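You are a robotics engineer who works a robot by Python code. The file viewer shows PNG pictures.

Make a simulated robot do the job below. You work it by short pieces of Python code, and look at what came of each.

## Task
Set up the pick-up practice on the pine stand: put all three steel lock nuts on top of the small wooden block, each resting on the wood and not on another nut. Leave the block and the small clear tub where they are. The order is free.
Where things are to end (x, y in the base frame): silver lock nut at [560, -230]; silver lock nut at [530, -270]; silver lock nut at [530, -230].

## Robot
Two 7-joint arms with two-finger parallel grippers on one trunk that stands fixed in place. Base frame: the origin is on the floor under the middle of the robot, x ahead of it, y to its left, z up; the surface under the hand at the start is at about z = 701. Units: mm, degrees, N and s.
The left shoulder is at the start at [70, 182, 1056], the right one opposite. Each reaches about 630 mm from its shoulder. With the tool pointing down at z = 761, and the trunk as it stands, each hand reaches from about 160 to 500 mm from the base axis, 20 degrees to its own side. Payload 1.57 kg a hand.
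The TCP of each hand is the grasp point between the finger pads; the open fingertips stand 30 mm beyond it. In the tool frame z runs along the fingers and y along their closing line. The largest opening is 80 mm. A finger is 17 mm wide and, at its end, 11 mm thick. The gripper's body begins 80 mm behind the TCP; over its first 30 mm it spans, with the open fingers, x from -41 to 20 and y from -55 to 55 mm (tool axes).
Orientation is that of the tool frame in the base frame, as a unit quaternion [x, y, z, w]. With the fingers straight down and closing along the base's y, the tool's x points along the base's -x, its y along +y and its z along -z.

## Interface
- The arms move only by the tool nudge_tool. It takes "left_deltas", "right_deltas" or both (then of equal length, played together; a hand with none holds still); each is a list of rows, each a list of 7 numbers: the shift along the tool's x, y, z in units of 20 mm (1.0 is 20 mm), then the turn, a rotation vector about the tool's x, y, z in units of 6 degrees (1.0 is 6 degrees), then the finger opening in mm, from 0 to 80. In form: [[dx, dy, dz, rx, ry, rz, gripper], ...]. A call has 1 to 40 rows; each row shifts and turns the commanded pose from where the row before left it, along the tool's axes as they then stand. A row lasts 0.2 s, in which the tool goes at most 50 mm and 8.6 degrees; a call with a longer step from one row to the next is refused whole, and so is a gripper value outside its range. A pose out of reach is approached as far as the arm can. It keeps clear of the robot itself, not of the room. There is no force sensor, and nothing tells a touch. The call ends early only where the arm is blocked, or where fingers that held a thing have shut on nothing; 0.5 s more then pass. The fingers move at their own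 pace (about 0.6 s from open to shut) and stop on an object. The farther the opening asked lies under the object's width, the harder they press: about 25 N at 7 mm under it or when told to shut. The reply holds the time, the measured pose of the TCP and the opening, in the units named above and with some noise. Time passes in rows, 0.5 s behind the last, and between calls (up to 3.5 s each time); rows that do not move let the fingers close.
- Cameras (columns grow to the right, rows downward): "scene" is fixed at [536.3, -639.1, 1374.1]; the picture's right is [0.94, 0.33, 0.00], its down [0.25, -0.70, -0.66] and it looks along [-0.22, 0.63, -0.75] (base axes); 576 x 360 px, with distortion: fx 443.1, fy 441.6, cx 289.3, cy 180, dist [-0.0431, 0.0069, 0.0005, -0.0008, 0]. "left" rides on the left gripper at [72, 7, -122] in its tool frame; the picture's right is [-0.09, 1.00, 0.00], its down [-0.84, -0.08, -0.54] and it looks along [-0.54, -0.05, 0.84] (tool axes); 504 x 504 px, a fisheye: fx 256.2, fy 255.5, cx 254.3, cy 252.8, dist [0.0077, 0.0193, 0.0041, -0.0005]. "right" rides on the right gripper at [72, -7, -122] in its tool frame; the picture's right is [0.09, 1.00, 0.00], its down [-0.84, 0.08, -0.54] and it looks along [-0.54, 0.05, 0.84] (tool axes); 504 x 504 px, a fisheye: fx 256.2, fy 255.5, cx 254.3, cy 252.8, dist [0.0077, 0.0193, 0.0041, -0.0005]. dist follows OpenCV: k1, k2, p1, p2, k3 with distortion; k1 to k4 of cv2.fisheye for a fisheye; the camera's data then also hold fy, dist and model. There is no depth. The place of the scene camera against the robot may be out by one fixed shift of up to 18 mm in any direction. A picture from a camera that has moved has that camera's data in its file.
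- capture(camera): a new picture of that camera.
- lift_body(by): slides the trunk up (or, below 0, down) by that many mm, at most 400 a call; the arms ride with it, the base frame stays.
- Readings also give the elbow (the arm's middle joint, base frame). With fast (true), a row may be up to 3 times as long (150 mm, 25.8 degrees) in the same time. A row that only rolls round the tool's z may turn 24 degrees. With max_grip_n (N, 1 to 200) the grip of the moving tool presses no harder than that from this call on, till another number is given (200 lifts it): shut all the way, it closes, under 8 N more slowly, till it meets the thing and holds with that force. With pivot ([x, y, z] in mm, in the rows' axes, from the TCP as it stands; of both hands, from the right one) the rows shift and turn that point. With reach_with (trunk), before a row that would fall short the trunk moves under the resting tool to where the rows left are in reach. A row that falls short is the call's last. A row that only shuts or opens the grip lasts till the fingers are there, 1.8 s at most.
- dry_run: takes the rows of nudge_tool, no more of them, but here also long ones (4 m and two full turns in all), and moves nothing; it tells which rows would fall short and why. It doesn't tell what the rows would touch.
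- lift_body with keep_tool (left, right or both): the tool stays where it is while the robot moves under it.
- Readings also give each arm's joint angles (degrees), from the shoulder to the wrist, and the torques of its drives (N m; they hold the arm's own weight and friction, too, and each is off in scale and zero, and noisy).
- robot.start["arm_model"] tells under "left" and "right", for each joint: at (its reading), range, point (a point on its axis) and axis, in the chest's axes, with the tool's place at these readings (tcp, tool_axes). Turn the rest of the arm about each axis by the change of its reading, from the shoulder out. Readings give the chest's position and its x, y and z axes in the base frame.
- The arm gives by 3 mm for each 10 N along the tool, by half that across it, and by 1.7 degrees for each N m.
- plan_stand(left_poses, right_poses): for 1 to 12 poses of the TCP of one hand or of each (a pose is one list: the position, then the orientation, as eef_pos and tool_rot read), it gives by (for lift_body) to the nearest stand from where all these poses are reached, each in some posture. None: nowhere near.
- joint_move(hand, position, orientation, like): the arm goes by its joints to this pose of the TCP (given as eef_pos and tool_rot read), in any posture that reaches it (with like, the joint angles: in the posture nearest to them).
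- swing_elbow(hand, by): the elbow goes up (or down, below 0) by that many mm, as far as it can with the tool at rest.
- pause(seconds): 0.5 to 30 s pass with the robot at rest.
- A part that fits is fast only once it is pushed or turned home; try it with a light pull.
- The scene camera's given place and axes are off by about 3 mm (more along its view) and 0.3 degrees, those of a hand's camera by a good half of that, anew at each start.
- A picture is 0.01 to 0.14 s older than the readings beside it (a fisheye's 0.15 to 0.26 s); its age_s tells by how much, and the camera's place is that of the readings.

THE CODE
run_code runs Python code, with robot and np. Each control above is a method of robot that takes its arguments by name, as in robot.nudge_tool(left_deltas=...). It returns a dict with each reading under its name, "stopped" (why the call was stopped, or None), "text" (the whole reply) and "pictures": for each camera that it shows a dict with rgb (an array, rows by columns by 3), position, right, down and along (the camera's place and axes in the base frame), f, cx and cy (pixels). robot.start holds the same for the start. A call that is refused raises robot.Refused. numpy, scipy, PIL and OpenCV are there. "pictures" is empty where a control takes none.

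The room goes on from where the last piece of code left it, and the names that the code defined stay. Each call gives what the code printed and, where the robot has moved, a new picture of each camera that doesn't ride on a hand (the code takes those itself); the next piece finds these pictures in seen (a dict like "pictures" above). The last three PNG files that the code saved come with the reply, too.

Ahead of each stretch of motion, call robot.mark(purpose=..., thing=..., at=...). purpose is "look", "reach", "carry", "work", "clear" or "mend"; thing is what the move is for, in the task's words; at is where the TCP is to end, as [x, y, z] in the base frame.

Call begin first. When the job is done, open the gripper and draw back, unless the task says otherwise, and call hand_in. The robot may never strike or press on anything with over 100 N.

Request:
begin()

```text
The code runs in /workdir/runs/start0.
time: 0.0
left_eef_pos: [329.2, 3.4, 953.6]
left_tool_rot: [0.001, 1.0, 0.001, 0.0]
left_gripper_width: 80.0
left_joint angles: [93.0, 5.6, -65.1, 89.1, 92.8, -115.2, 84.9]
left_joint torques: [5.43, 0.14, 3.18, -0.1, 0.04, -0.03, 0.01]
left_elbow: [291.9, 181.4, 1079.9]
right_eef_pos: [273.8, -366.8, 998.5]
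right_tool_rot: [0.001, 1.0, 0.001, 0.0]
right_gripper_width: 80.1
right_joint angles: [9.8, 116.9, 5.3, 97.1, 118.8, -101.1, 9.0]
right_joint torques: [1.89, 5.61, 2.14, -0.56, 0.04, 0.03, 0.03]
right_elbow: [73.1, -377.0, 1161.0]
trunk travel left (down, up): [-694.0, 246.0]
chest position: [1.6, -1.0, 1056.7]
chest axes: [[1.0, 0.0002, -0.0021], [-0.0002, 1.0, 0.0018], [0.0021, -0.0018, 1.0]]
at 0 s; pictures: scene
```

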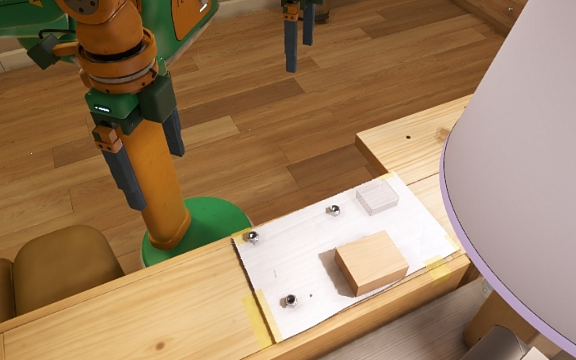

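```python
from PIL import Image
import cv2
print({k:v for k,v in robot.start.items() if k!='pictures'})
P={}
for c in ['scene','left','right']:
    r=robot.capture(camera=c)
    p=r['pictures'][c]; P[c]=p
    print(c,{k:v for k,v in p.items() if k!='rgb'})
    im=Image.fromarray(p['rgb']); 
    im.resize((im.width*2,im.height*2),Image.LANCZOS).save(c+'.png')
```

```text
{'stopped': None, 'text': 'time: 0.0\nleft_eef_pos: [329.2, 3.4, 953.6]\nleft_tool_rot: [0.001, 1.0, 0.001, 0.0]\nleft_gripper_width: 80.0\nleft_joint angles: [93.0, 5.6, -65.1, 89.1, 92.8, -115.2, 84.9]\nleft_joint torques: [5.43, 0.14, 3.18, -0.1, 0.04, -0.03, 0.01]\nleft_elbow: [291.9, 181.4, 1079.9]\nright_eef_pos: [273.8, -366.8, 998.5]\nright_tool_rot: [0.001, 1.0, 0.001, 0.0]\nright_gripper_width: 80.1\nright_joint angles: [9.8, 116.9, 5.3, 97.1, 118.8, -101.1, 9.0]\nright_joint torques: [1.89, 5.61, 2.14, -0.56, 0.04, 0.03, 0.03]\nright_elbow: [73.1, -377.0, 1161.0]\ntrunk travel left (down, up): [-694.0, 246.0]\nchest position: [1.6, -1.0, 1056.7]\nchest axes: [[1.0, 0.0002, -0.0021], [-0.0002, 1.0, 0.0018], [0.0021, -0.0018, 1.0]]', 'time': 0.0, 'left_eef_pos': [329.2, 3.4, 953.6], 'left_tool_rot': [0.001, 1.0, 0.001, 0.0], 'left_gripper_width': 80.0, 'left_joint angles': [93.0, 5.6, -65.1, 89.1, 92.8, -115.2, 84.9], 'left_joint torques': [5.43, 0.14, 3.18, -0.1, 0.04, -0.03, 0.01], 'left_elbow': [291.9, 181.4, 1079.9], 'right_eef_pos': [273.8, -366.8, 998.5], 'right_tool_rot': [0.001, 1.0, 0.001, 0.0], 'right_gripper_width': 80.1, 'right_joint angles': [9.8, 116.9, 5.3, 97.1, 118.8, -101.1, 9.0], 'right_joint torques': [1.89, 5.61, 2.14, -0.56, 0.04, 0.03, 0.03], 'right_elbow': [73.1, -377.0, 1161.0], 'trunk travel left (down, up)': [-694.0, 246.0], 'chest position': [1.6, -1.0, 1056.7], 'chest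 axes': [[1.0, 0.0002, -0.0021], [-0.0002, 1.0, 0.0018], [0.0021, -0.0018, 1.0]], 'arm_model': {'left': {'at': [92.98, 5.56, -65.05, 89.15, 92.84, -115.23, 84.9], 'range': [[-66.0, 170.0], [-23.0, 147.0], [-147.0, 147.0], [2.0, 144.0], [-164.0, 164.0], [-115.0, 115.0], [-172.0, 172.0]], 'point': [[67.8, 131.7, -0.3], [67.8, 184.0, -0.4], [132.9, 190.3, 3.1], [286.3, 185.0, 20.9], [313.6, 129.4, 49.6], [324.6, 6.0, 108.3], [324.7, 5.9, 53.3]], 'axis': [[0.0, -1.0, 0.0018], [-0.0541, 0.0018, 0.9985], [-0.9938, -0.097, -0.0537], [0.0899, -0.4215, -0.9024], [-0.0796, 0.9001, -0.4284], [-0.996, -0.0893, -0.0026], [-0.0028, 0.0021, 1.0]], 'slides': [False, False, False, False, False, False, False], 'tcp': [325.1, 5.5, -101.7], 'tool_axes': [[-1.0, -0.0005, -0.0028], [-0.0005, 1.0, -0.0021], [0.0028, -0.0021, -1.0]]}, 'right': {'at': [9.85, 116.94, 5.28, 97.11, 118.82, -101.12, 8.99], 'range': [[-66.0, 170.0], [-23.0, 147.0], [-147.0, 147.0], [2.0, 144.0], [-164.0, 164.0], [-115.0, 115.0], [-172.0, 172.0]], 'point': [[67.8, -127.8, 0.2], [67.8, -180.1, 0.3], [62.6, -238.4, 29.6], [72.3, -373.7, 103.8], [135.7, -383.5, 127.0], [268.5, -362.7, 153.9], [268.7, -362.8, 98.9]], 'axis': [[0.0, -1.0, 0.0018], [-0.9849, -0.0003, -0.1731], [-0.0784, -0.8906, 0.4479], [-0.2443, 0.4528, 0.8575], [0.9688, 0.1521, 0.1957], [0.1544, -0.988, 0.0035], [0.0033, -0.0031, -1.0]], 'slides': [False, False, False, False, False, False, False], 'tcp': [269.2, -363.3, -56.1], 'tool_axes': [[-1.0, 0.0019, -0.0034], [0.0019, 1.0, -0.0031], [0.0033, -0.0031, -1.0]]}}}
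scene {'position': array([ 536.3, -639.1, 1374.1]), 'right': array([0.9426, 0.3339, 0.    ]), 'down': array([ 0.2496, -0.7045, -0.6643]), 'along': array([-0.2218,  0.6262, -0.7474]), 'f': 443.1, 'cx': 289.3, 'cy': 180.0, 'fy': 441.6, 'dist': array([-0.0431,  0.0069,  0.0005, -0.0008,  0.    ]), 'model': 'radial', 'age_s': 0.031}
left {'position': array([ 258.9,    9. , 1076.2]), 'right': array([0.0921, 0.9957, 0.0013]), 'down': array([ 0.8378, -0.0782,  0.5403]), 'along': array([ 0.538 , -0.0487, -0.8415]), 'f': 256.2, 'cx': 254.3, 'cy': 252.8, 'fy': 255.5, 'dist': array([ 0.0077,  0.0193,  0.0041, -0.0005]), 'model': 'fisheye', 'age_s': 0.21}
right {'position': array([ 201.2, -373.6, 1120.5]), 'right': array([-0.0904,  0.9959,  0.0019]), 'down': array([0.8367, 0.0749, 0.5424]), 'along': array([ 0.5401,  0.0506, -0.8401]), 'f': 256.2, 'cx': 254.3, 'cy': 252.8, 'fy': 255.5, 'dist': array([ 0.0077,  0.0193,  0.0041, -0.0005]), 'model': 'fisheye', 'age_s': 0.221}
at 0 s; pictures: scene.png, left.png, right.png
```

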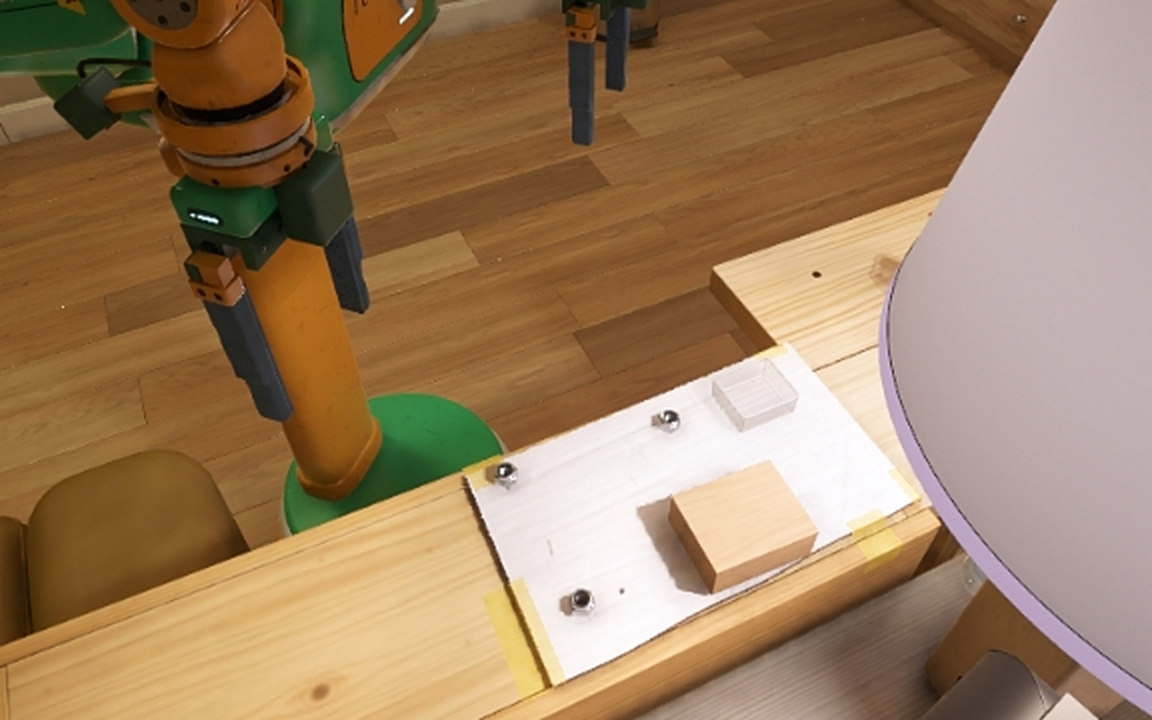

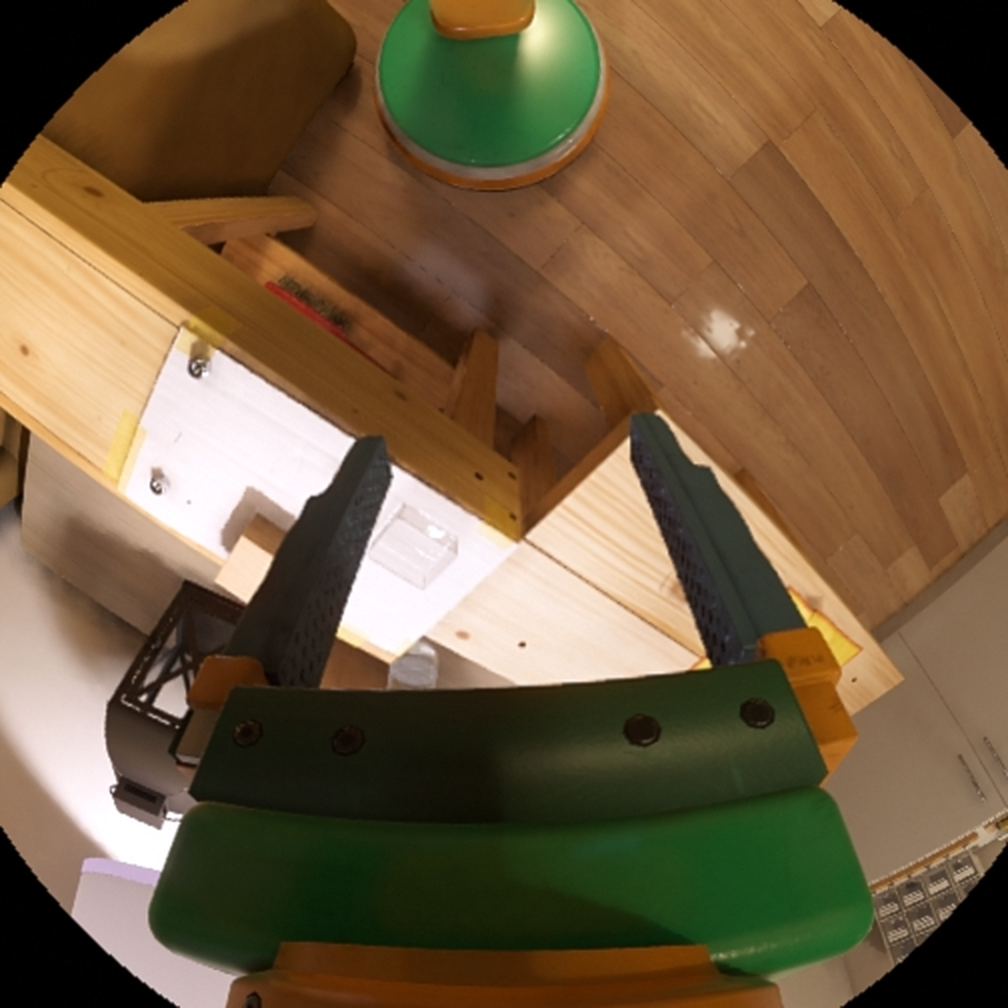

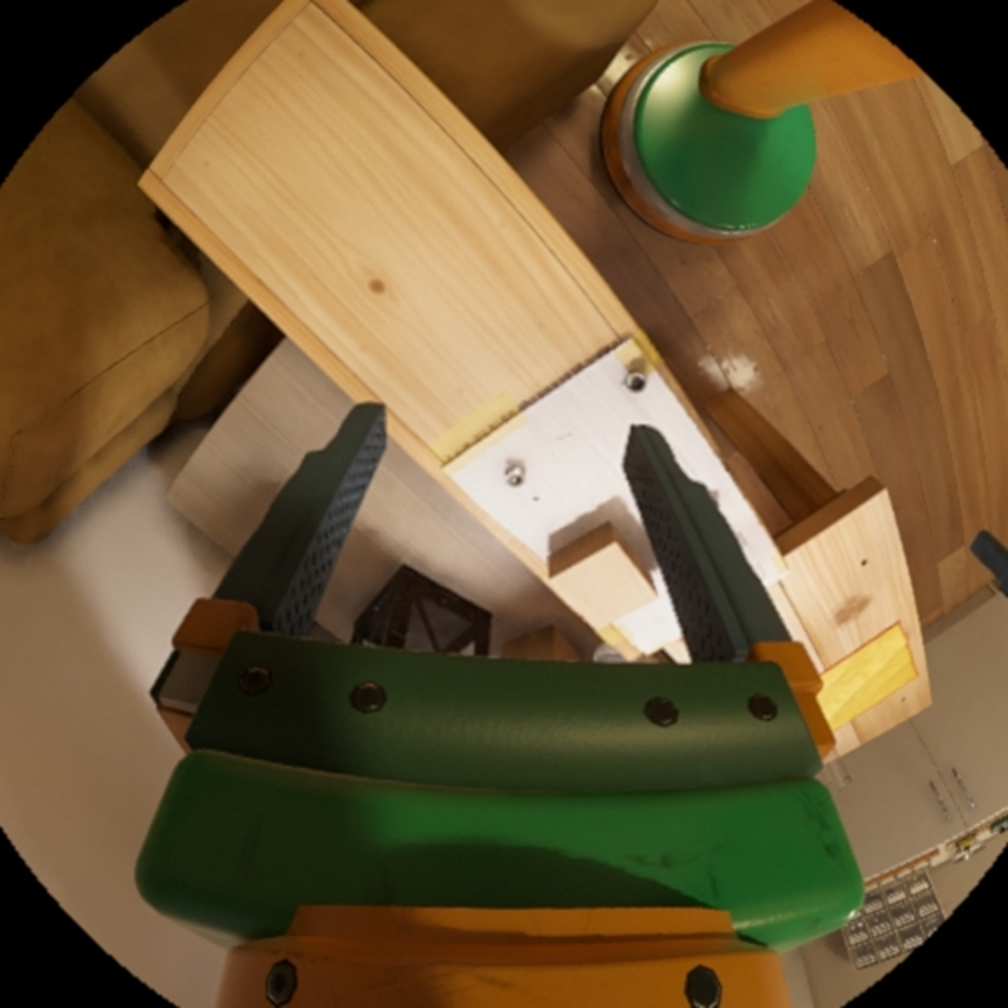

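```python
from scipy.spatial.transform import Rotation as Rot
from scipy.optimize import least_squares
def Kof(p): return np.array([[p['f'],0,p['cx']],[0,p.get('fy',p['f']),p['cy']],[0,0,1.]])
def Rof(p):
    R=np.array([p['right'],p['down'],p['along']],float).T
    u,s,vt=np.linalg.svd(R); return u@vt
def ray(p,uv):
    pt=np.array([[uv]],float)
    if p['model']=='fisheye': n=cv2.fisheye.undistortPoints(pt,Kof(p),np.array(p['dist'],float))[0,0]
    else: n=cv2.undistortPoints(pt,Kof(p),np.array(p['dist'],float))[0,0]
    d=Rof(p)@np.array([n[0],n[1],1]); return np.array(p['position'],float),d/np.linalg.norm(d)
def proj(p,X):
    X=np.atleast_2d(np.array(X,float)); c=(X-p['position'])@Rof(p)
    if p['model']=='fisheye':
        r=np.hypot(c[:,0],c[:,1]); th=np.arctan2(r,c[:,2]); k=p['dist']
        td=th*(1+k[0]*th**2+k[1]*th**4+k[2]*th**6+k[3]*th**8)
        return np.c_[p['f']*td*c[:,0]/r+p['cx'],p['fy']*td*c[:,1]/r+p['cy']]
    return cv2.projectPoints(c,np.zeros(3),np.zeros(3),Kof(p),np.array(p['dist'],float))[0][:,0]
def onz(p,uv,z):
    o,d=ray(p,uv); return o+d*(z-o[2])/d[2]
def tri(*obs):
    A=np.zeros((3,3));b=np.zeros(3);rs=[ray(p,uv) for p,uv in obs]
    for o,d in rs:
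        M=np.eye(3)-np.outer(d,d);A+=M;b+=M@o
    X=np.linalg.solve(A,b)
    return X.round(1),[round(float(np.linalg.norm(np.cross(X-o,d))),1) for o,d in rs]
def crop(p,box,s,name=None,grid=10,pts=None):
    x0,y0,x1,y1=box
    im=cv2.resize(np.ascontiguousarray(p['rgb'][y0:y1,x0:x1]),None,fx=s,fy=s,interpolation=cv2.INTER_CUBIC)
    if grid:
        for x in range((x0//grid+1)*grid,x1,grid):
            X=int((x-x0+.5)*s); cv2.line(im,(X,0),(X,8),(255,0,0),1); cv2.putText(im,str(x),(X-12,20),0,0.4,(255,0,0),1)
        for y in range((y0//grid+1)*grid,y1,grid):
            Y=int((y-y0+.5)*s); cv2.line(im,(0,Y),(8,Y),(255,0,0),1); cv2.putText(im,str(y),(10,Y+4),0,0.4,(255,0,0),1)
    if pts is not None:
        for u,v in pts: cv2.circle(im,(int((u-x0+.5)*s),int((v-y0+.5)*s)),2,(0,200,0),-1)
    if name: Image.fromarray(im).save(name)
    return im
crop(P['scene'],(220,160,470,350),5,'a.png')
crop(P['right'],(210,150,410,350),5,'b.png')
crop(P['left'],(50,150,280,350),5,'c.png');
```

```text
at 0 s; pictures: a.png, b.png, c.png
```

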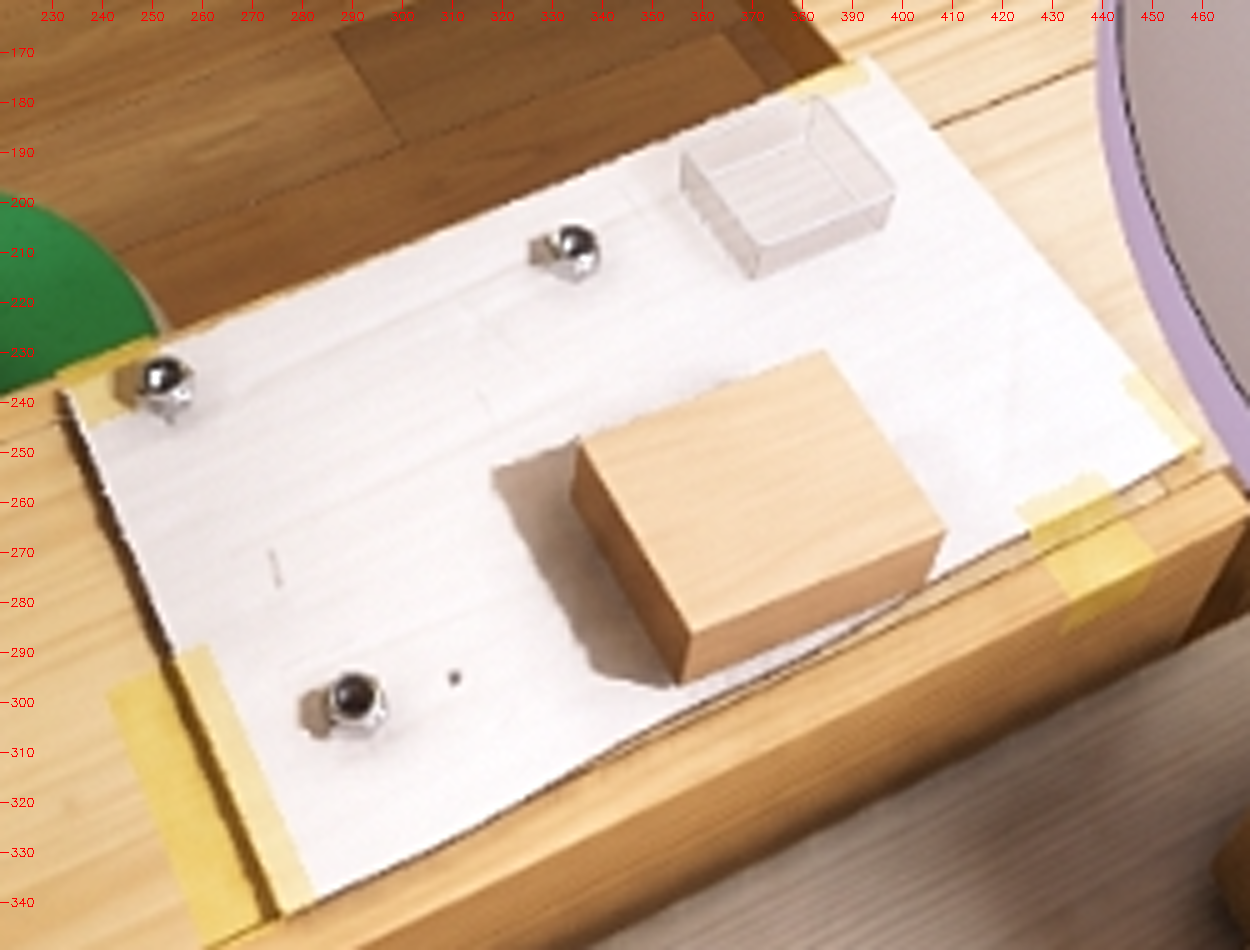

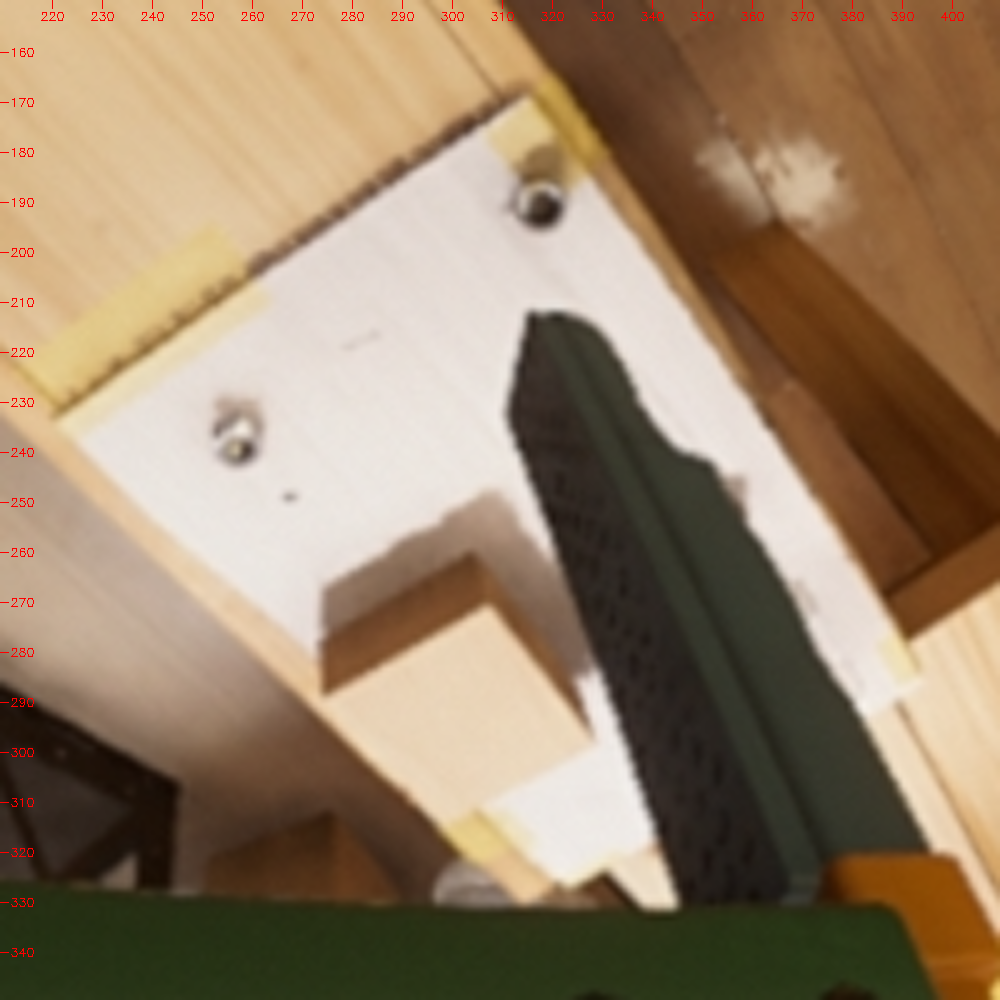

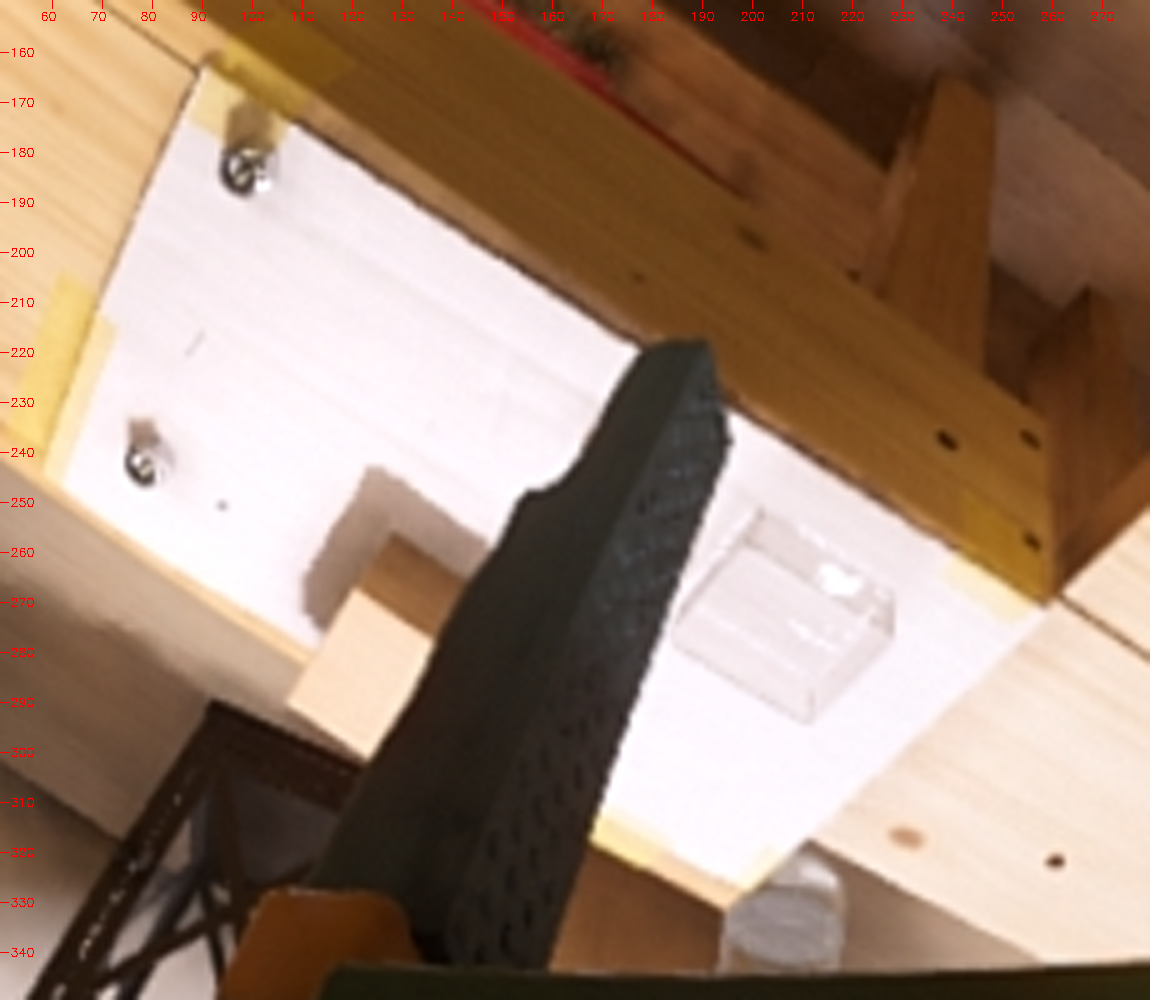

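```python
S,L,Rr=P['scene'],P['left'],P['right']
feat={'speck':((310.4,295),(94.2,250.5),(267.5,248.7)),
'A':((252.8,236.3),(99,183.5),(317.4,189.5)),
'B':((290.8,300.5),(79,242.3),(257,237.5)),
'blk1':((335,247),(121,267),(307,270.2)),
'blk2':((358,286),(107,290.7),(274.4,288.4)),
'blk1b':((333.8,258.5),(128.4,256.2),(304.2,260)),
'corner':((393,170.5),(259,270.5),(393.8,286)),
}
for k,(s,l,r) in feat.items():
    X,e=tri((L,l),(Rr,r)); X3,e3=tri((S,s),(L,l),(Rr,r))
    print(k,X,e,X3,e3,onz(S,s,X[2]).round(1))
for uv in [(335,247),(358,286),(408.5,265.5),(384.5,229.5)]: print(onz(S,uv,735))
print(onz(S,(334.8,209.5),708))
```

```text
speck [ 460.2 -324.1  703.5] [2.1, 2.1] [ 455.6 -317.8  713.7] [6.6, 2.1, 8.1] [ 455.1 -305.4  703.5]
A [ 330.8 -253.4  709.7] [3.2, 3.2] [ 328.1 -248.2  721.4] [7.0, 4.1, 8.9] [ 322.6 -232.9  709.7]
B [ 434.2 -347.1  710.2] [2.7, 2.7] [ 430.  -340.3  720.3] [6.4, 2.7, 8.2] [ 428.9 -328.6  710.2]
blk1 [ 478.8 -248.2  740.2] [2.4, 2.4] [ 472.8 -242.4  751.4] [8.1, 2.2, 9.6] [ 471.7 -225.4  740.2]
blk2 [ 529.1 -303.8  741.6] [3.9, 3.9] [ 524.3 -297.9  750.2] [7.5, 2.4, 9.2] [ 525.9 -284.7  741.6]
blk1b [ 478.7 -247.9  705.7] [2.3, 2.3] [ 473.3 -242.5  717. ] [7.7, 2.0, 9.1] [ 472.6 -226.5  705.7]
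corner [535.6  -7.6 702.6] [0.9, 0.9] [529.5  -6.7 715.3] [10.5, 1.8, 9.4] [530.8  20.2 702.6]
[ 471.12882518 -221.99898558  735.        ]
[ 525.74825015 -280.95903064  735.        ]
[ 595.82533563 -216.65426082  735.        ]
[ 543.57267648 -157.88214702  735.        ]
[ 445.23488922 -123.0747451   708.        ]
at 0 s; pictures: none, as the robot has not moved
```

```python
crop(P['scene'],(400,0,576,360),3,'a.png',grid=20)
crop(P['left'],(10,330,160,500),6,'b.png')
crop(P['right'],(0,300,504,504),2,'c.png',grid=20);
```

```text
at 0 s; pictures: a.png, b.png, c.png
```

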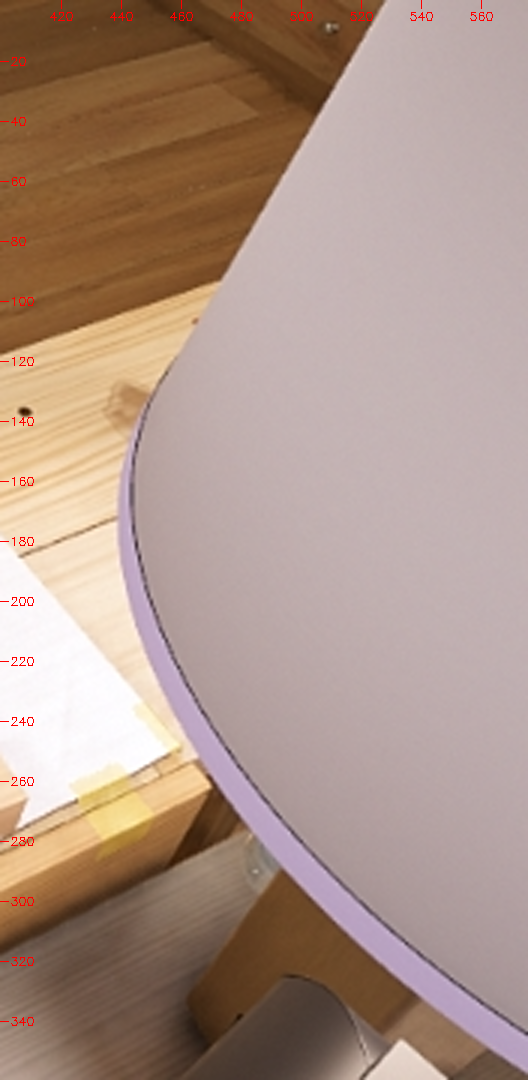

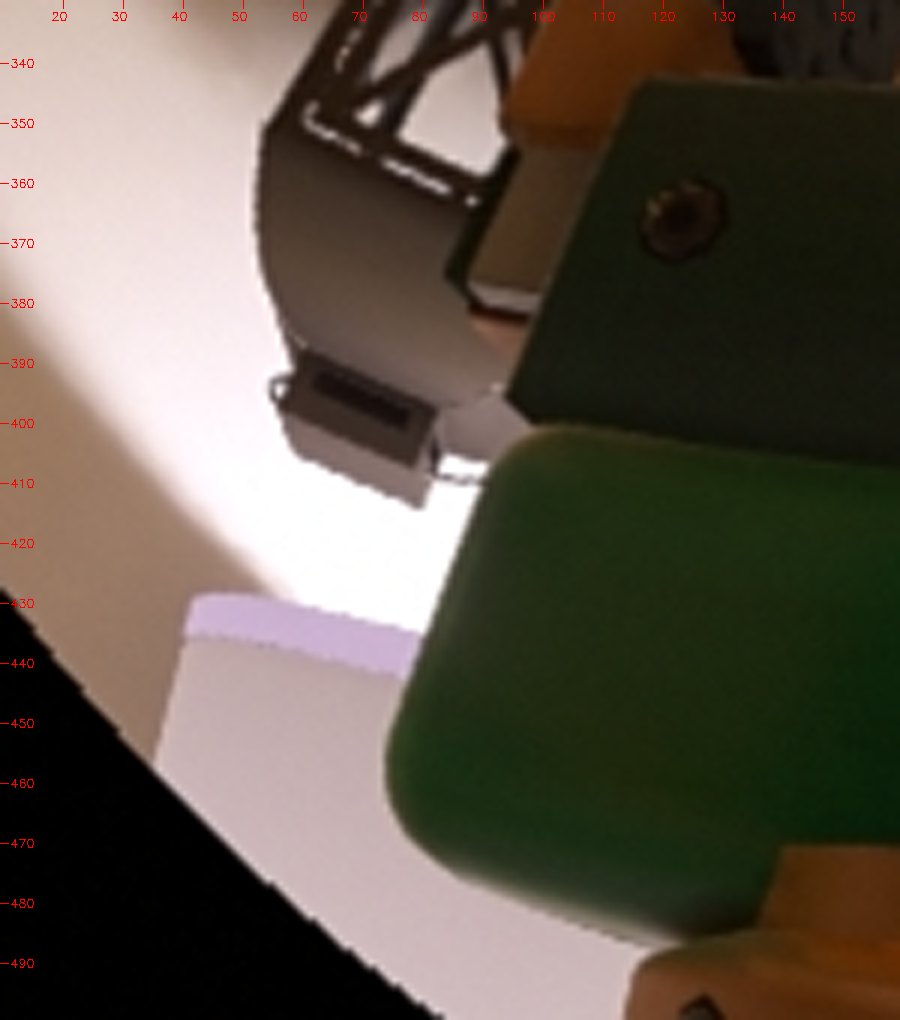

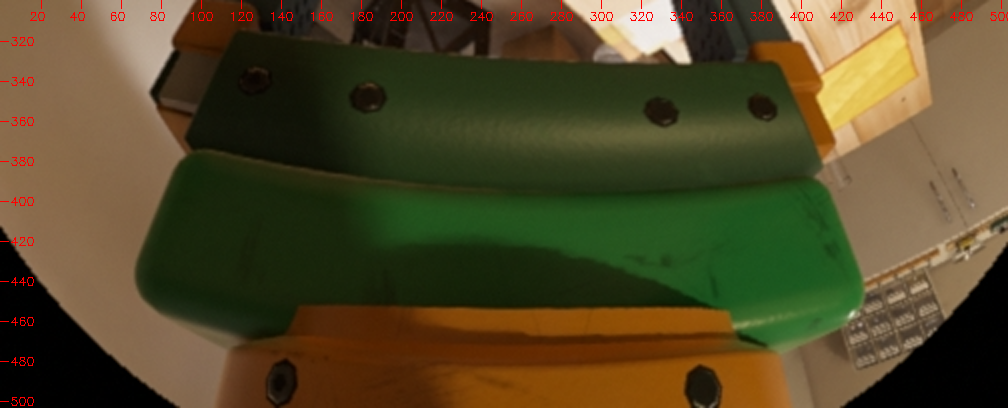

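```python
# bundle
import copy
def adj(p,dp,dr):
    q=dict(p); q['position']=np.array(p['position'])+dp
    R=Rot.from_rotvec(np.radians(dr)).as_matrix()@Rof(p)
    q['right'],q['down'],q['along']=R.T; return q
obs={k:dict(zip('SLR',v)) for k,v in feat.items()}
obs['knot']={'S':(159.7,345.5),'R':(188,143),'L':(12,175)}
obs['hole']={'S':(407.9,136.8),'R':(431.7,281.2)}
obs['blk3']={'S':(384.5,229.5),'R':(329,298.5)}
keys=list(obs)
C={'S':S,'L':L,'R':Rr}
x0=np.r_[np.zeros(18),np.concatenate([tri(*[(C[c],uv) for c,uv in obs[k].items()])[0] for k in keys])]
def res(x):
    cs={c:adj(C[c],x[6*i:6*i+3],x[6*i+3:6*i+6]) for i,c in enumerate('SLR')}
    r=list(x[:18]/np.r_[[12]*3,[.3]*3,[1.5]*3,[.25]*3,[1.5]*3,[.25]*3])
    for j,k in enumerate(keys):
        for c,uv in obs[k].items(): r+=list((proj(cs[c],x[18+3*j:21+3*j])[0]-uv)/.5)
    return np.array(r)
sol=least_squares(res,x0); print(sol.cost,sol.x[:18].round(2).reshape(3,6))
for j,k in enumerate(keys): print(k,sol.x[18+3*j:21+3*j].round(1))
S2=adj(S,sol.x[:3],sol.x[3:6])
for uv in [(335,247),(358,286),(408.5,265.5),(384.5,229.5)]: print(onz(S2,uv,738).round(1))
print(onz(S2,(334.8,209.5),708))
rim=[(448,133),(441,153),(438.5,172),(442,200),(452,230),(468,258),(492,290),(520,316),(548,338),(574,355)]
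for z in [1200,1150,1100,1050,1000,950]:
    Q=np.array([onz(S2,u,z)[:2] for u in rim])
    s=np.linalg.lstsq(np.c_[2*Q,np.ones(len(Q))],(Q**2).sum(1),rcond=None)[0]; r=np.sqrt(s[2]+s[0]**2+s[1]**2)
    t=np.linspace(0,6.28,100); pp=proj(L,np.c_[s[0]+r*np.cos(t),s[1]+r*np.sin(t),0*t+z])
    print(z,s[:2].round(),round(r),pp[pp[:,0].argmin()])
print(ray(L,(42,430)),ray(L,(80,435)))
```

```text
9.422775866475478 [[  3.98 -12.8  -13.11  -0.06  -0.06  -0.03]
 [ -0.7   -0.03  -0.48   0.21   0.13  -0.12]
 [  0.64   0.23   0.69  -0.13  -0.16   0.03]]
speck [ 461.1 -324.5  701.2]
A [ 331.1 -253.3  707.6]
B [ 435.2 -347.4  707.8]
blk1 [ 478.3 -247.8  739.9]
blk2 [ 530.6 -304.3  739.3]
blk1b [ 478.9 -247.8  704.6]
corner [535.9  -6.9 701.9]
knot [ 270.4 -477.8  693.6]
hole [548.6 153.7 660.2]
blk3 [ 548.3 -184.8  739.6]
[ 477.7 -246.3  738. ]
[ 530.8 -303.7  738. ]
[ 599.1 -241.1  738. ]
[ 548.2 -183.9  738. ]
[ 452.02659753 -147.19024199  708.        ]
1200 [ 651. -478.] 91 [-75.54075963 497.45897531]
1150 [ 686. -424.] 119 [-45.22288897 478.99940666]
1100 [ 720. -370.] 148 [-14.88005714 461.11717823]
1050 [ 754. -317.] 176 [ 14.76368723 443.86631497]
1000 [ 789. -263.] 204 [ 43.03334281 427.8017296 ]
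950 [ 823. -209.] 232 [ 69.49532235 414.74877572]
(array([ 258.9,    9. , 1076.2]), array([ 0.67448769, -0.72764532, -0.12489456])) (array([ 258.9,    9. , 1076.2]), array([ 0.75308282, -0.63744734, -0.1628716 ]))
at 0 s; pictures: none, as the robot has not moved
```

```python
def avg(c,n=8):
    ps=[robot.capture(camera=c) for _ in range(n)]
    global last
    last=ps[-1]
    ps=[r['pictures'][c] for r in ps]
    p=dict(ps[-1]); p['rgb']=np.mean([q['rgb'] for q in ps],0).round().astype(np.uint8)
    for k in ['position','right','down','along']: p[k]=np.mean([q[k] for q in ps],0)
    p['sd']=np.std([q['position'] for q in ps],0)
    return p
S0,R0,L0=avg('scene'),avg('right'),avg('left')
print(R0['position'],R0['sd'],last['text'])
def tiles(lst,h,s,name):
    ims=[crop(p,(int(u)-h,int(v)-h,int(u)+h,int(v)+h),s,grid=5) for p,(u,v) in lst]
    Image.fromarray(np.hstack(ims)).save(name)
tiles([(S0,(253,237)),(S0,(291,301)),(S0,(335,210))],12,18,'a.png')
tiles([(R0,(317,190)),(R0,(257,237)),(L0,(99,184))],12,18,'b.png')
def pose(r,h='right'): return np.array(r[h+'_eef_pos']),Rot.from_quat(r[h+'_tool_rot'])
p0,q0=pose(robot.start)
tips=np.array([[x,y,30] for x in(-8.5,8.5) for y in(-51,-40,40,51)])
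crop(R0,(140,180,370,270),5,'c.png',pts=proj(R0,p0+q0.apply(tips)));
```

```text
[ 201.2 -373.6 1120.5] [2.84217094e-14 5.68434189e-14 0.00000000e+00] taken
at 0 s; pictures: a.png, b.png, c.png
```

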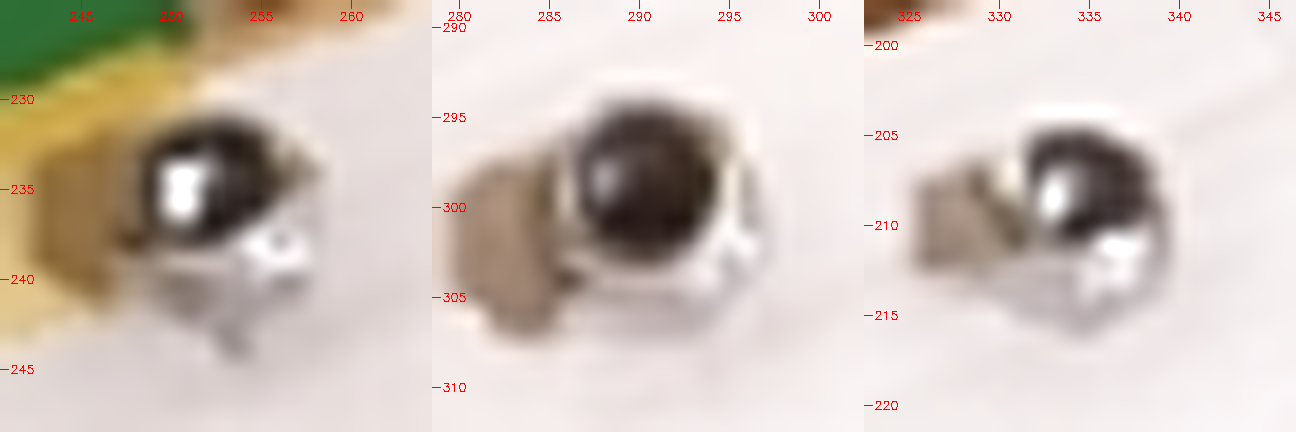

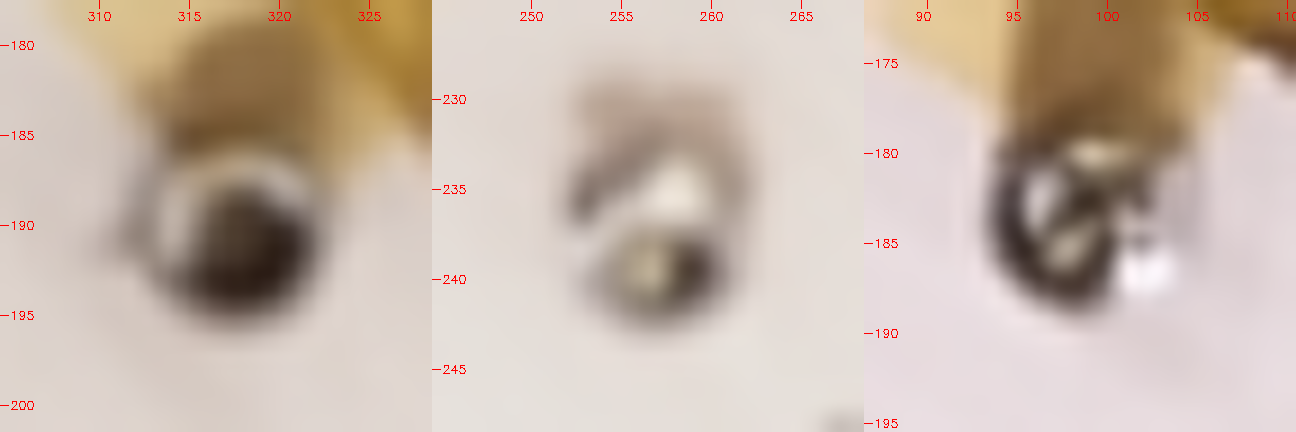

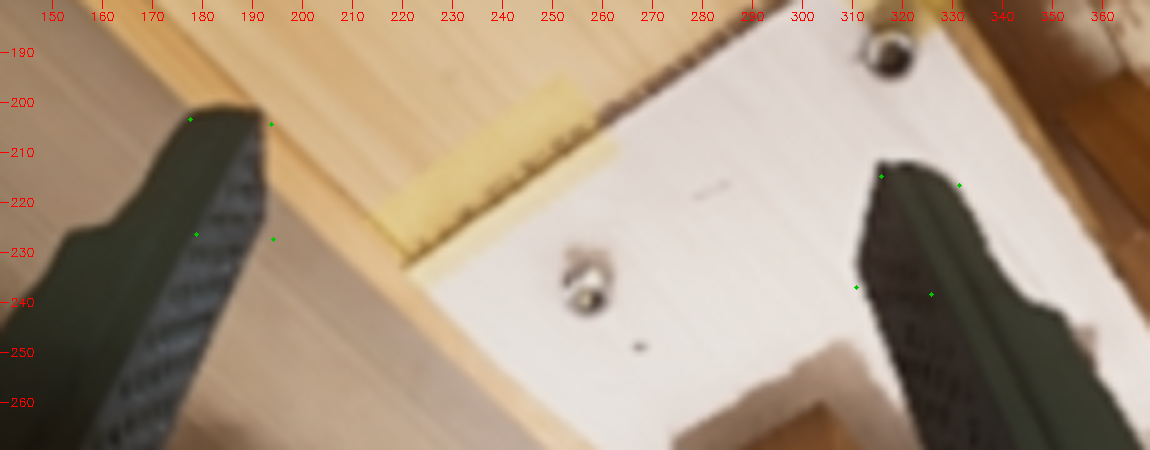

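```python
for n,top,cs in [('A',(252.2,234.6),[(253.6,244.2)]),('B',(290.3,298.6),[(293.8,307),(297,302.5)]),('C',(334.8,207.7),[(334.8,216.3),(339.3,213)])]:
    for h in (711,713):
        c=onz(S2,top,h); print(n,h,c.round(1),[(np.degrees(np.arctan2(*(onz(S2,u,702)-c)[[1,0]])).round(),np.linalg.norm((onz(S2,u,702)-c)[:2]).round(1)) for u in cs])
def ori(yaw,lean):
    y,t=np.radians([yaw,lean]); f=np.array([np.cos(y),np.sin(y),0]); ez=np.array([0,0,1.])
    z=f*np.sin(t)-ez*np.cos(t); x=-f*np.cos(t)-ez*np.sin(t)
    return Rot.from_matrix(np.c_[x,np.cross(z,x),z])
def tcp_for(xy,zs,yaw,lean,clear=1.5,ahead=3.5):
    q=ori(yaw,lean); f=np.array([np.cos(np.radians(yaw)),np.sin(np.radians(yaw)),0])
    return np.array([xy[0],xy[1],zs+clear])-ahead*f-q.apply([8.5,0,30]),q
cmd=[p0.copy(),q0,80.]
def rows_from(poses,start=None):
    p,q=(start or cmd)[:2]; rows=[]
    for P_,Q_,g in poses:
        rows.append([*map(float,q.inv().apply(P_-p)/20),*map(float,np.degrees((q.inv()*Q_).as_rotvec())/6),float(g)]); p,q=P_,Q_
    return rows
for lean in (22,25,27):
    a=tcp_for((331,-253),702,-25,lean); t=tcp_for((560,-230),740,-5,lean)
    up=np.array([0,0,1.])
    r=robot.dry_run(right_deltas=rows_from([(a[0]+50*up,a[1],36),(*a,36),(a[0]+70*up,a[1],36),(t[0]+30*up,t[1],36),(*t,36)]))
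    print(lean,r['text'])
```

```text
A 711 [ 329.9 -252.5  711. ] [(np.float64(-60.0), np.float64(14.5))]
A 713 [ 330.6 -253.7  713. ] [(np.float64(-60.0), np.float64(13.1))]
B 711 [ 434.2 -345.9  711. ] [(np.float64(-41.0), np.float64(11.5)), (np.float64(7.0), np.float64(11.0))]
B 713 [ 434.6 -346.9  713. ] [(np.float64(-39.0), np.float64(10.6)), (np.float64(13.0), np.float64(10.8))]
C 711 [ 451.3 -145.4  711. ] [(np.float64(-71.0), np.float64(13.2)), (np.float64(-13.0), np.float64(10.3))]
C 713 [ 451.6 -147.   713. ] [(np.float64(-70.0), np.float64(11.7)), (np.float64(-4.0), np.float64(9.8))]
22 every row is in reach
25 every row is in reach
27 every row is in reach
at 0 s; pictures: scene
```

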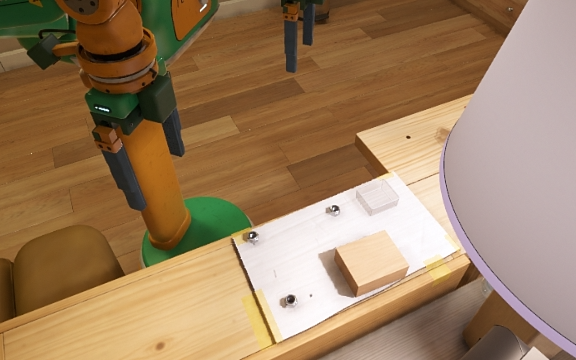

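```python
from scipy.spatial.transform import Slerp
LEAN=24
def bez(ctrl,t):
    c=np.array(ctrl,float)
    while len(c)>1: c=c[:-1]*(1-t)+c[1:]*t
    return c[0]
def path(ctrl,q1,g1,vmax=32,gspan=(0,1),rspan=(0,1),nmin=3,start=None):
    p,q,g=start or cmd
    pts=np.array([bez([p,*ctrl],t) for t in np.linspace(0,1,300)])
    s=np.r_[0,np.cumsum(np.linalg.norm(np.diff(pts,axis=0),axis=1))]
    ang=np.degrees((q.inv()*q1).magnitude())/(rspan[1]-rspan[0])
    n=int(max(nmin,np.ceil(1.5*s[-1]/vmax),np.ceil(1.5*ang/7)))
    sl=Slerp([0,1],Rot.concatenate([q,q1])); out=[]
    for i in range(1,n+1):
        t=i/n; u=3*t*t-2*t**3
        fr=lambda sp: float(np.clip((u-sp[0])/(sp[1]-sp[0]),0,1))
        out.append((np.array([np.interp(u*s[-1],s,pts[:,k]) for k in range(3)]),sl(fr(rspan)),g+(g1-g)*fr(gspan)))
    return out
def play(poses,**kw):
    global rep
    rep=robot.nudge_tool(right_deltas=rows_from(poses),**kw)
    cmd[:]=poses[-1]
    p,q=pose(rep)
    print('t',rep['time'],'stopped',rep['stopped'],'pos',p,'err',(p-cmd[0]).round(1),np.degrees((q*cmd[1].inv()).as_rotvec()).round(2),'grip',rep['right_gripper_width'])
    print(rep['right_joint angles'],rep['right_joint torques'],rep['right_elbow'],rep['chest position'])
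    return rep
up=np.array([0,0,1.])
gA,qA=tcp_for((331,-253.5),702,-10,LEAN)
pre=gA+40*up-np.array([8,-1.5,0])
robot.mark(purpose='reach',thing='silver lock nut',at=gA.tolist())
play(path([pre+np.array([-15,0,70]),pre],qA,38))
R1=avg('right',4); L1=avg('left',4); S1=avg('scene',4)
crop(R1,(0,0,504,504),2,'a.png',grid=20)
u,v=proj(R1,[331,-253.5,708])[0]; print(u,v)
crop(R1,(200,140,310,250),9,'b.png');
```

```text
t 3.7 stopped None pos [ 314.9 -250.3  774. ] err [-0.3  0.3 -0.4] [ 0.07  0.11 -0.2 ] grip 37.9
[0.1, 69.3, -22.5, 139.3, 38.4, -81.3, 64.3] [2.38, 3.37, 1.69, 1.85, -0.42, 0.11, 0.08] [87.7, -382.5, 971.4] [1.6, -0.6, 1056.7]
255.96181207014334 186.6214027209035
at 4 s; pictures: scene, a.png, b.png
```

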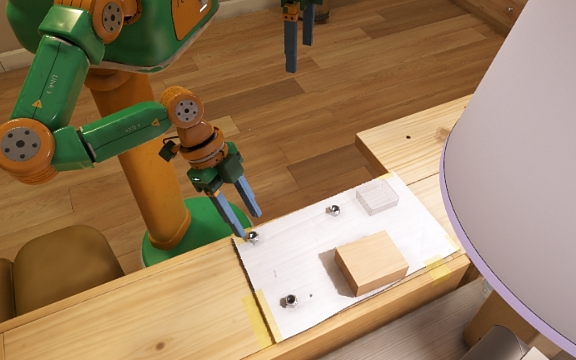

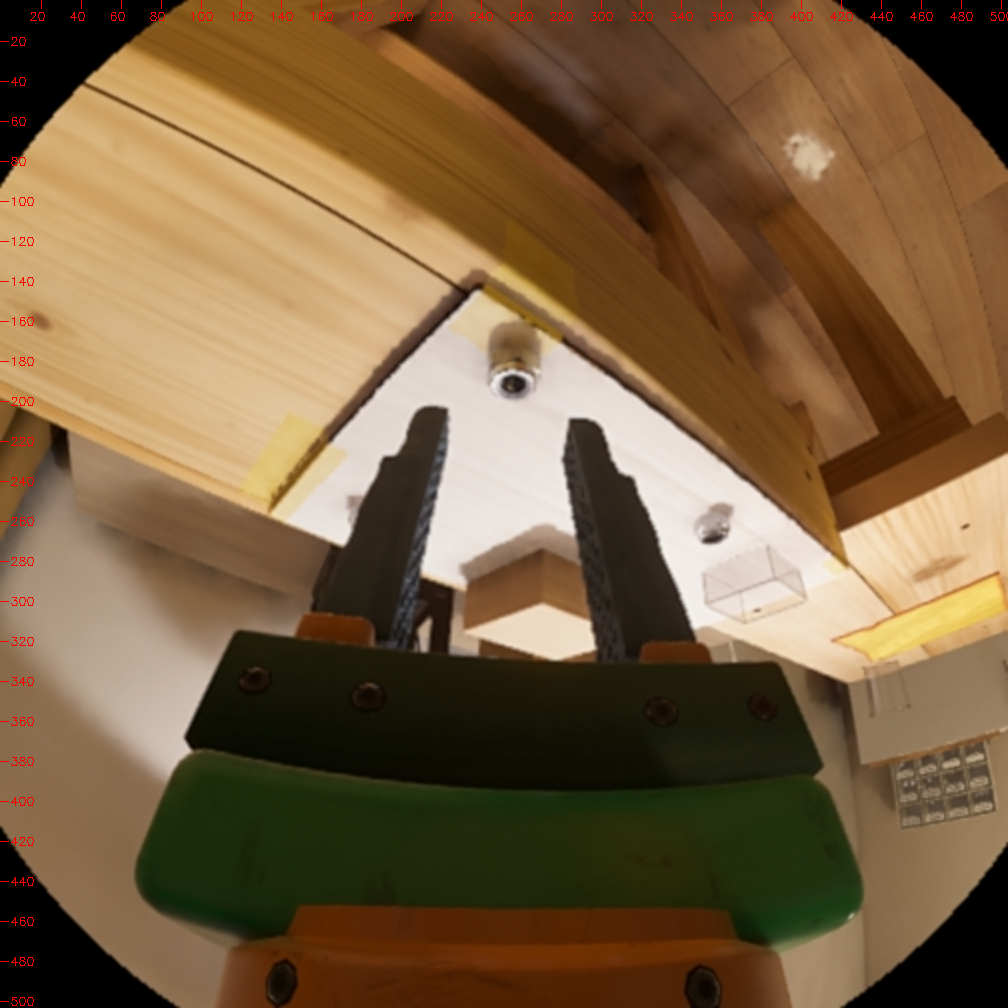

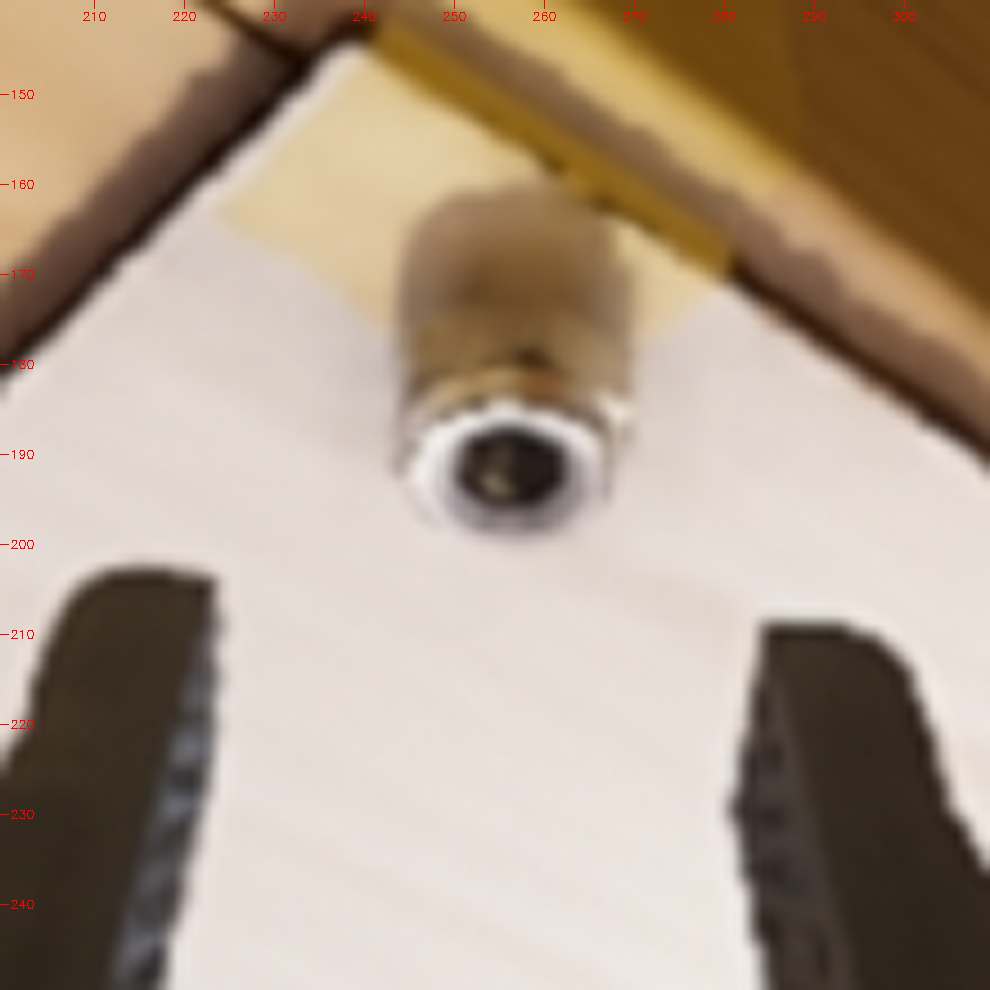

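```python
p1,q1=pose(rep)
tips=np.array([[x,y,30] for x in(-8.5,8.5) for y in(-30,-19,19,30)])
W=p1+q1.apply(tips)
S1a=adj(S1,sol.x[:3],sol.x[3:6]); L1a=adj(L1,sol.x[6:9],sol.x[9:12])
print(proj(L1a,W))
a=crop(S1,(210,185,280,255),10,pts=proj(S1a,W)); b=crop(L1,(55,140,125,210),10,pts=proj(L1a,W))
Image.fromarray(np.hstack([a,b])).save('a.png')
crop(R1,(220,235,440,335),6,'b.png')
crop(R1,(236,165,276,205),22,'c.png',grid=5);
```

```text
[[ 70.27824822 194.46007636]
 [ 75.59704899 194.38388372]
 [ 95.09495875 194.21991857]
 [101.07395794 194.20648737]
 [ 70.92964764 183.6609093 ]
 [ 76.26891919 183.4831984 ]
 [ 95.83627789 182.97454894]
 [101.83468775 182.86413781]]
at 4 s; pictures: a.png, b.png, c.png
```

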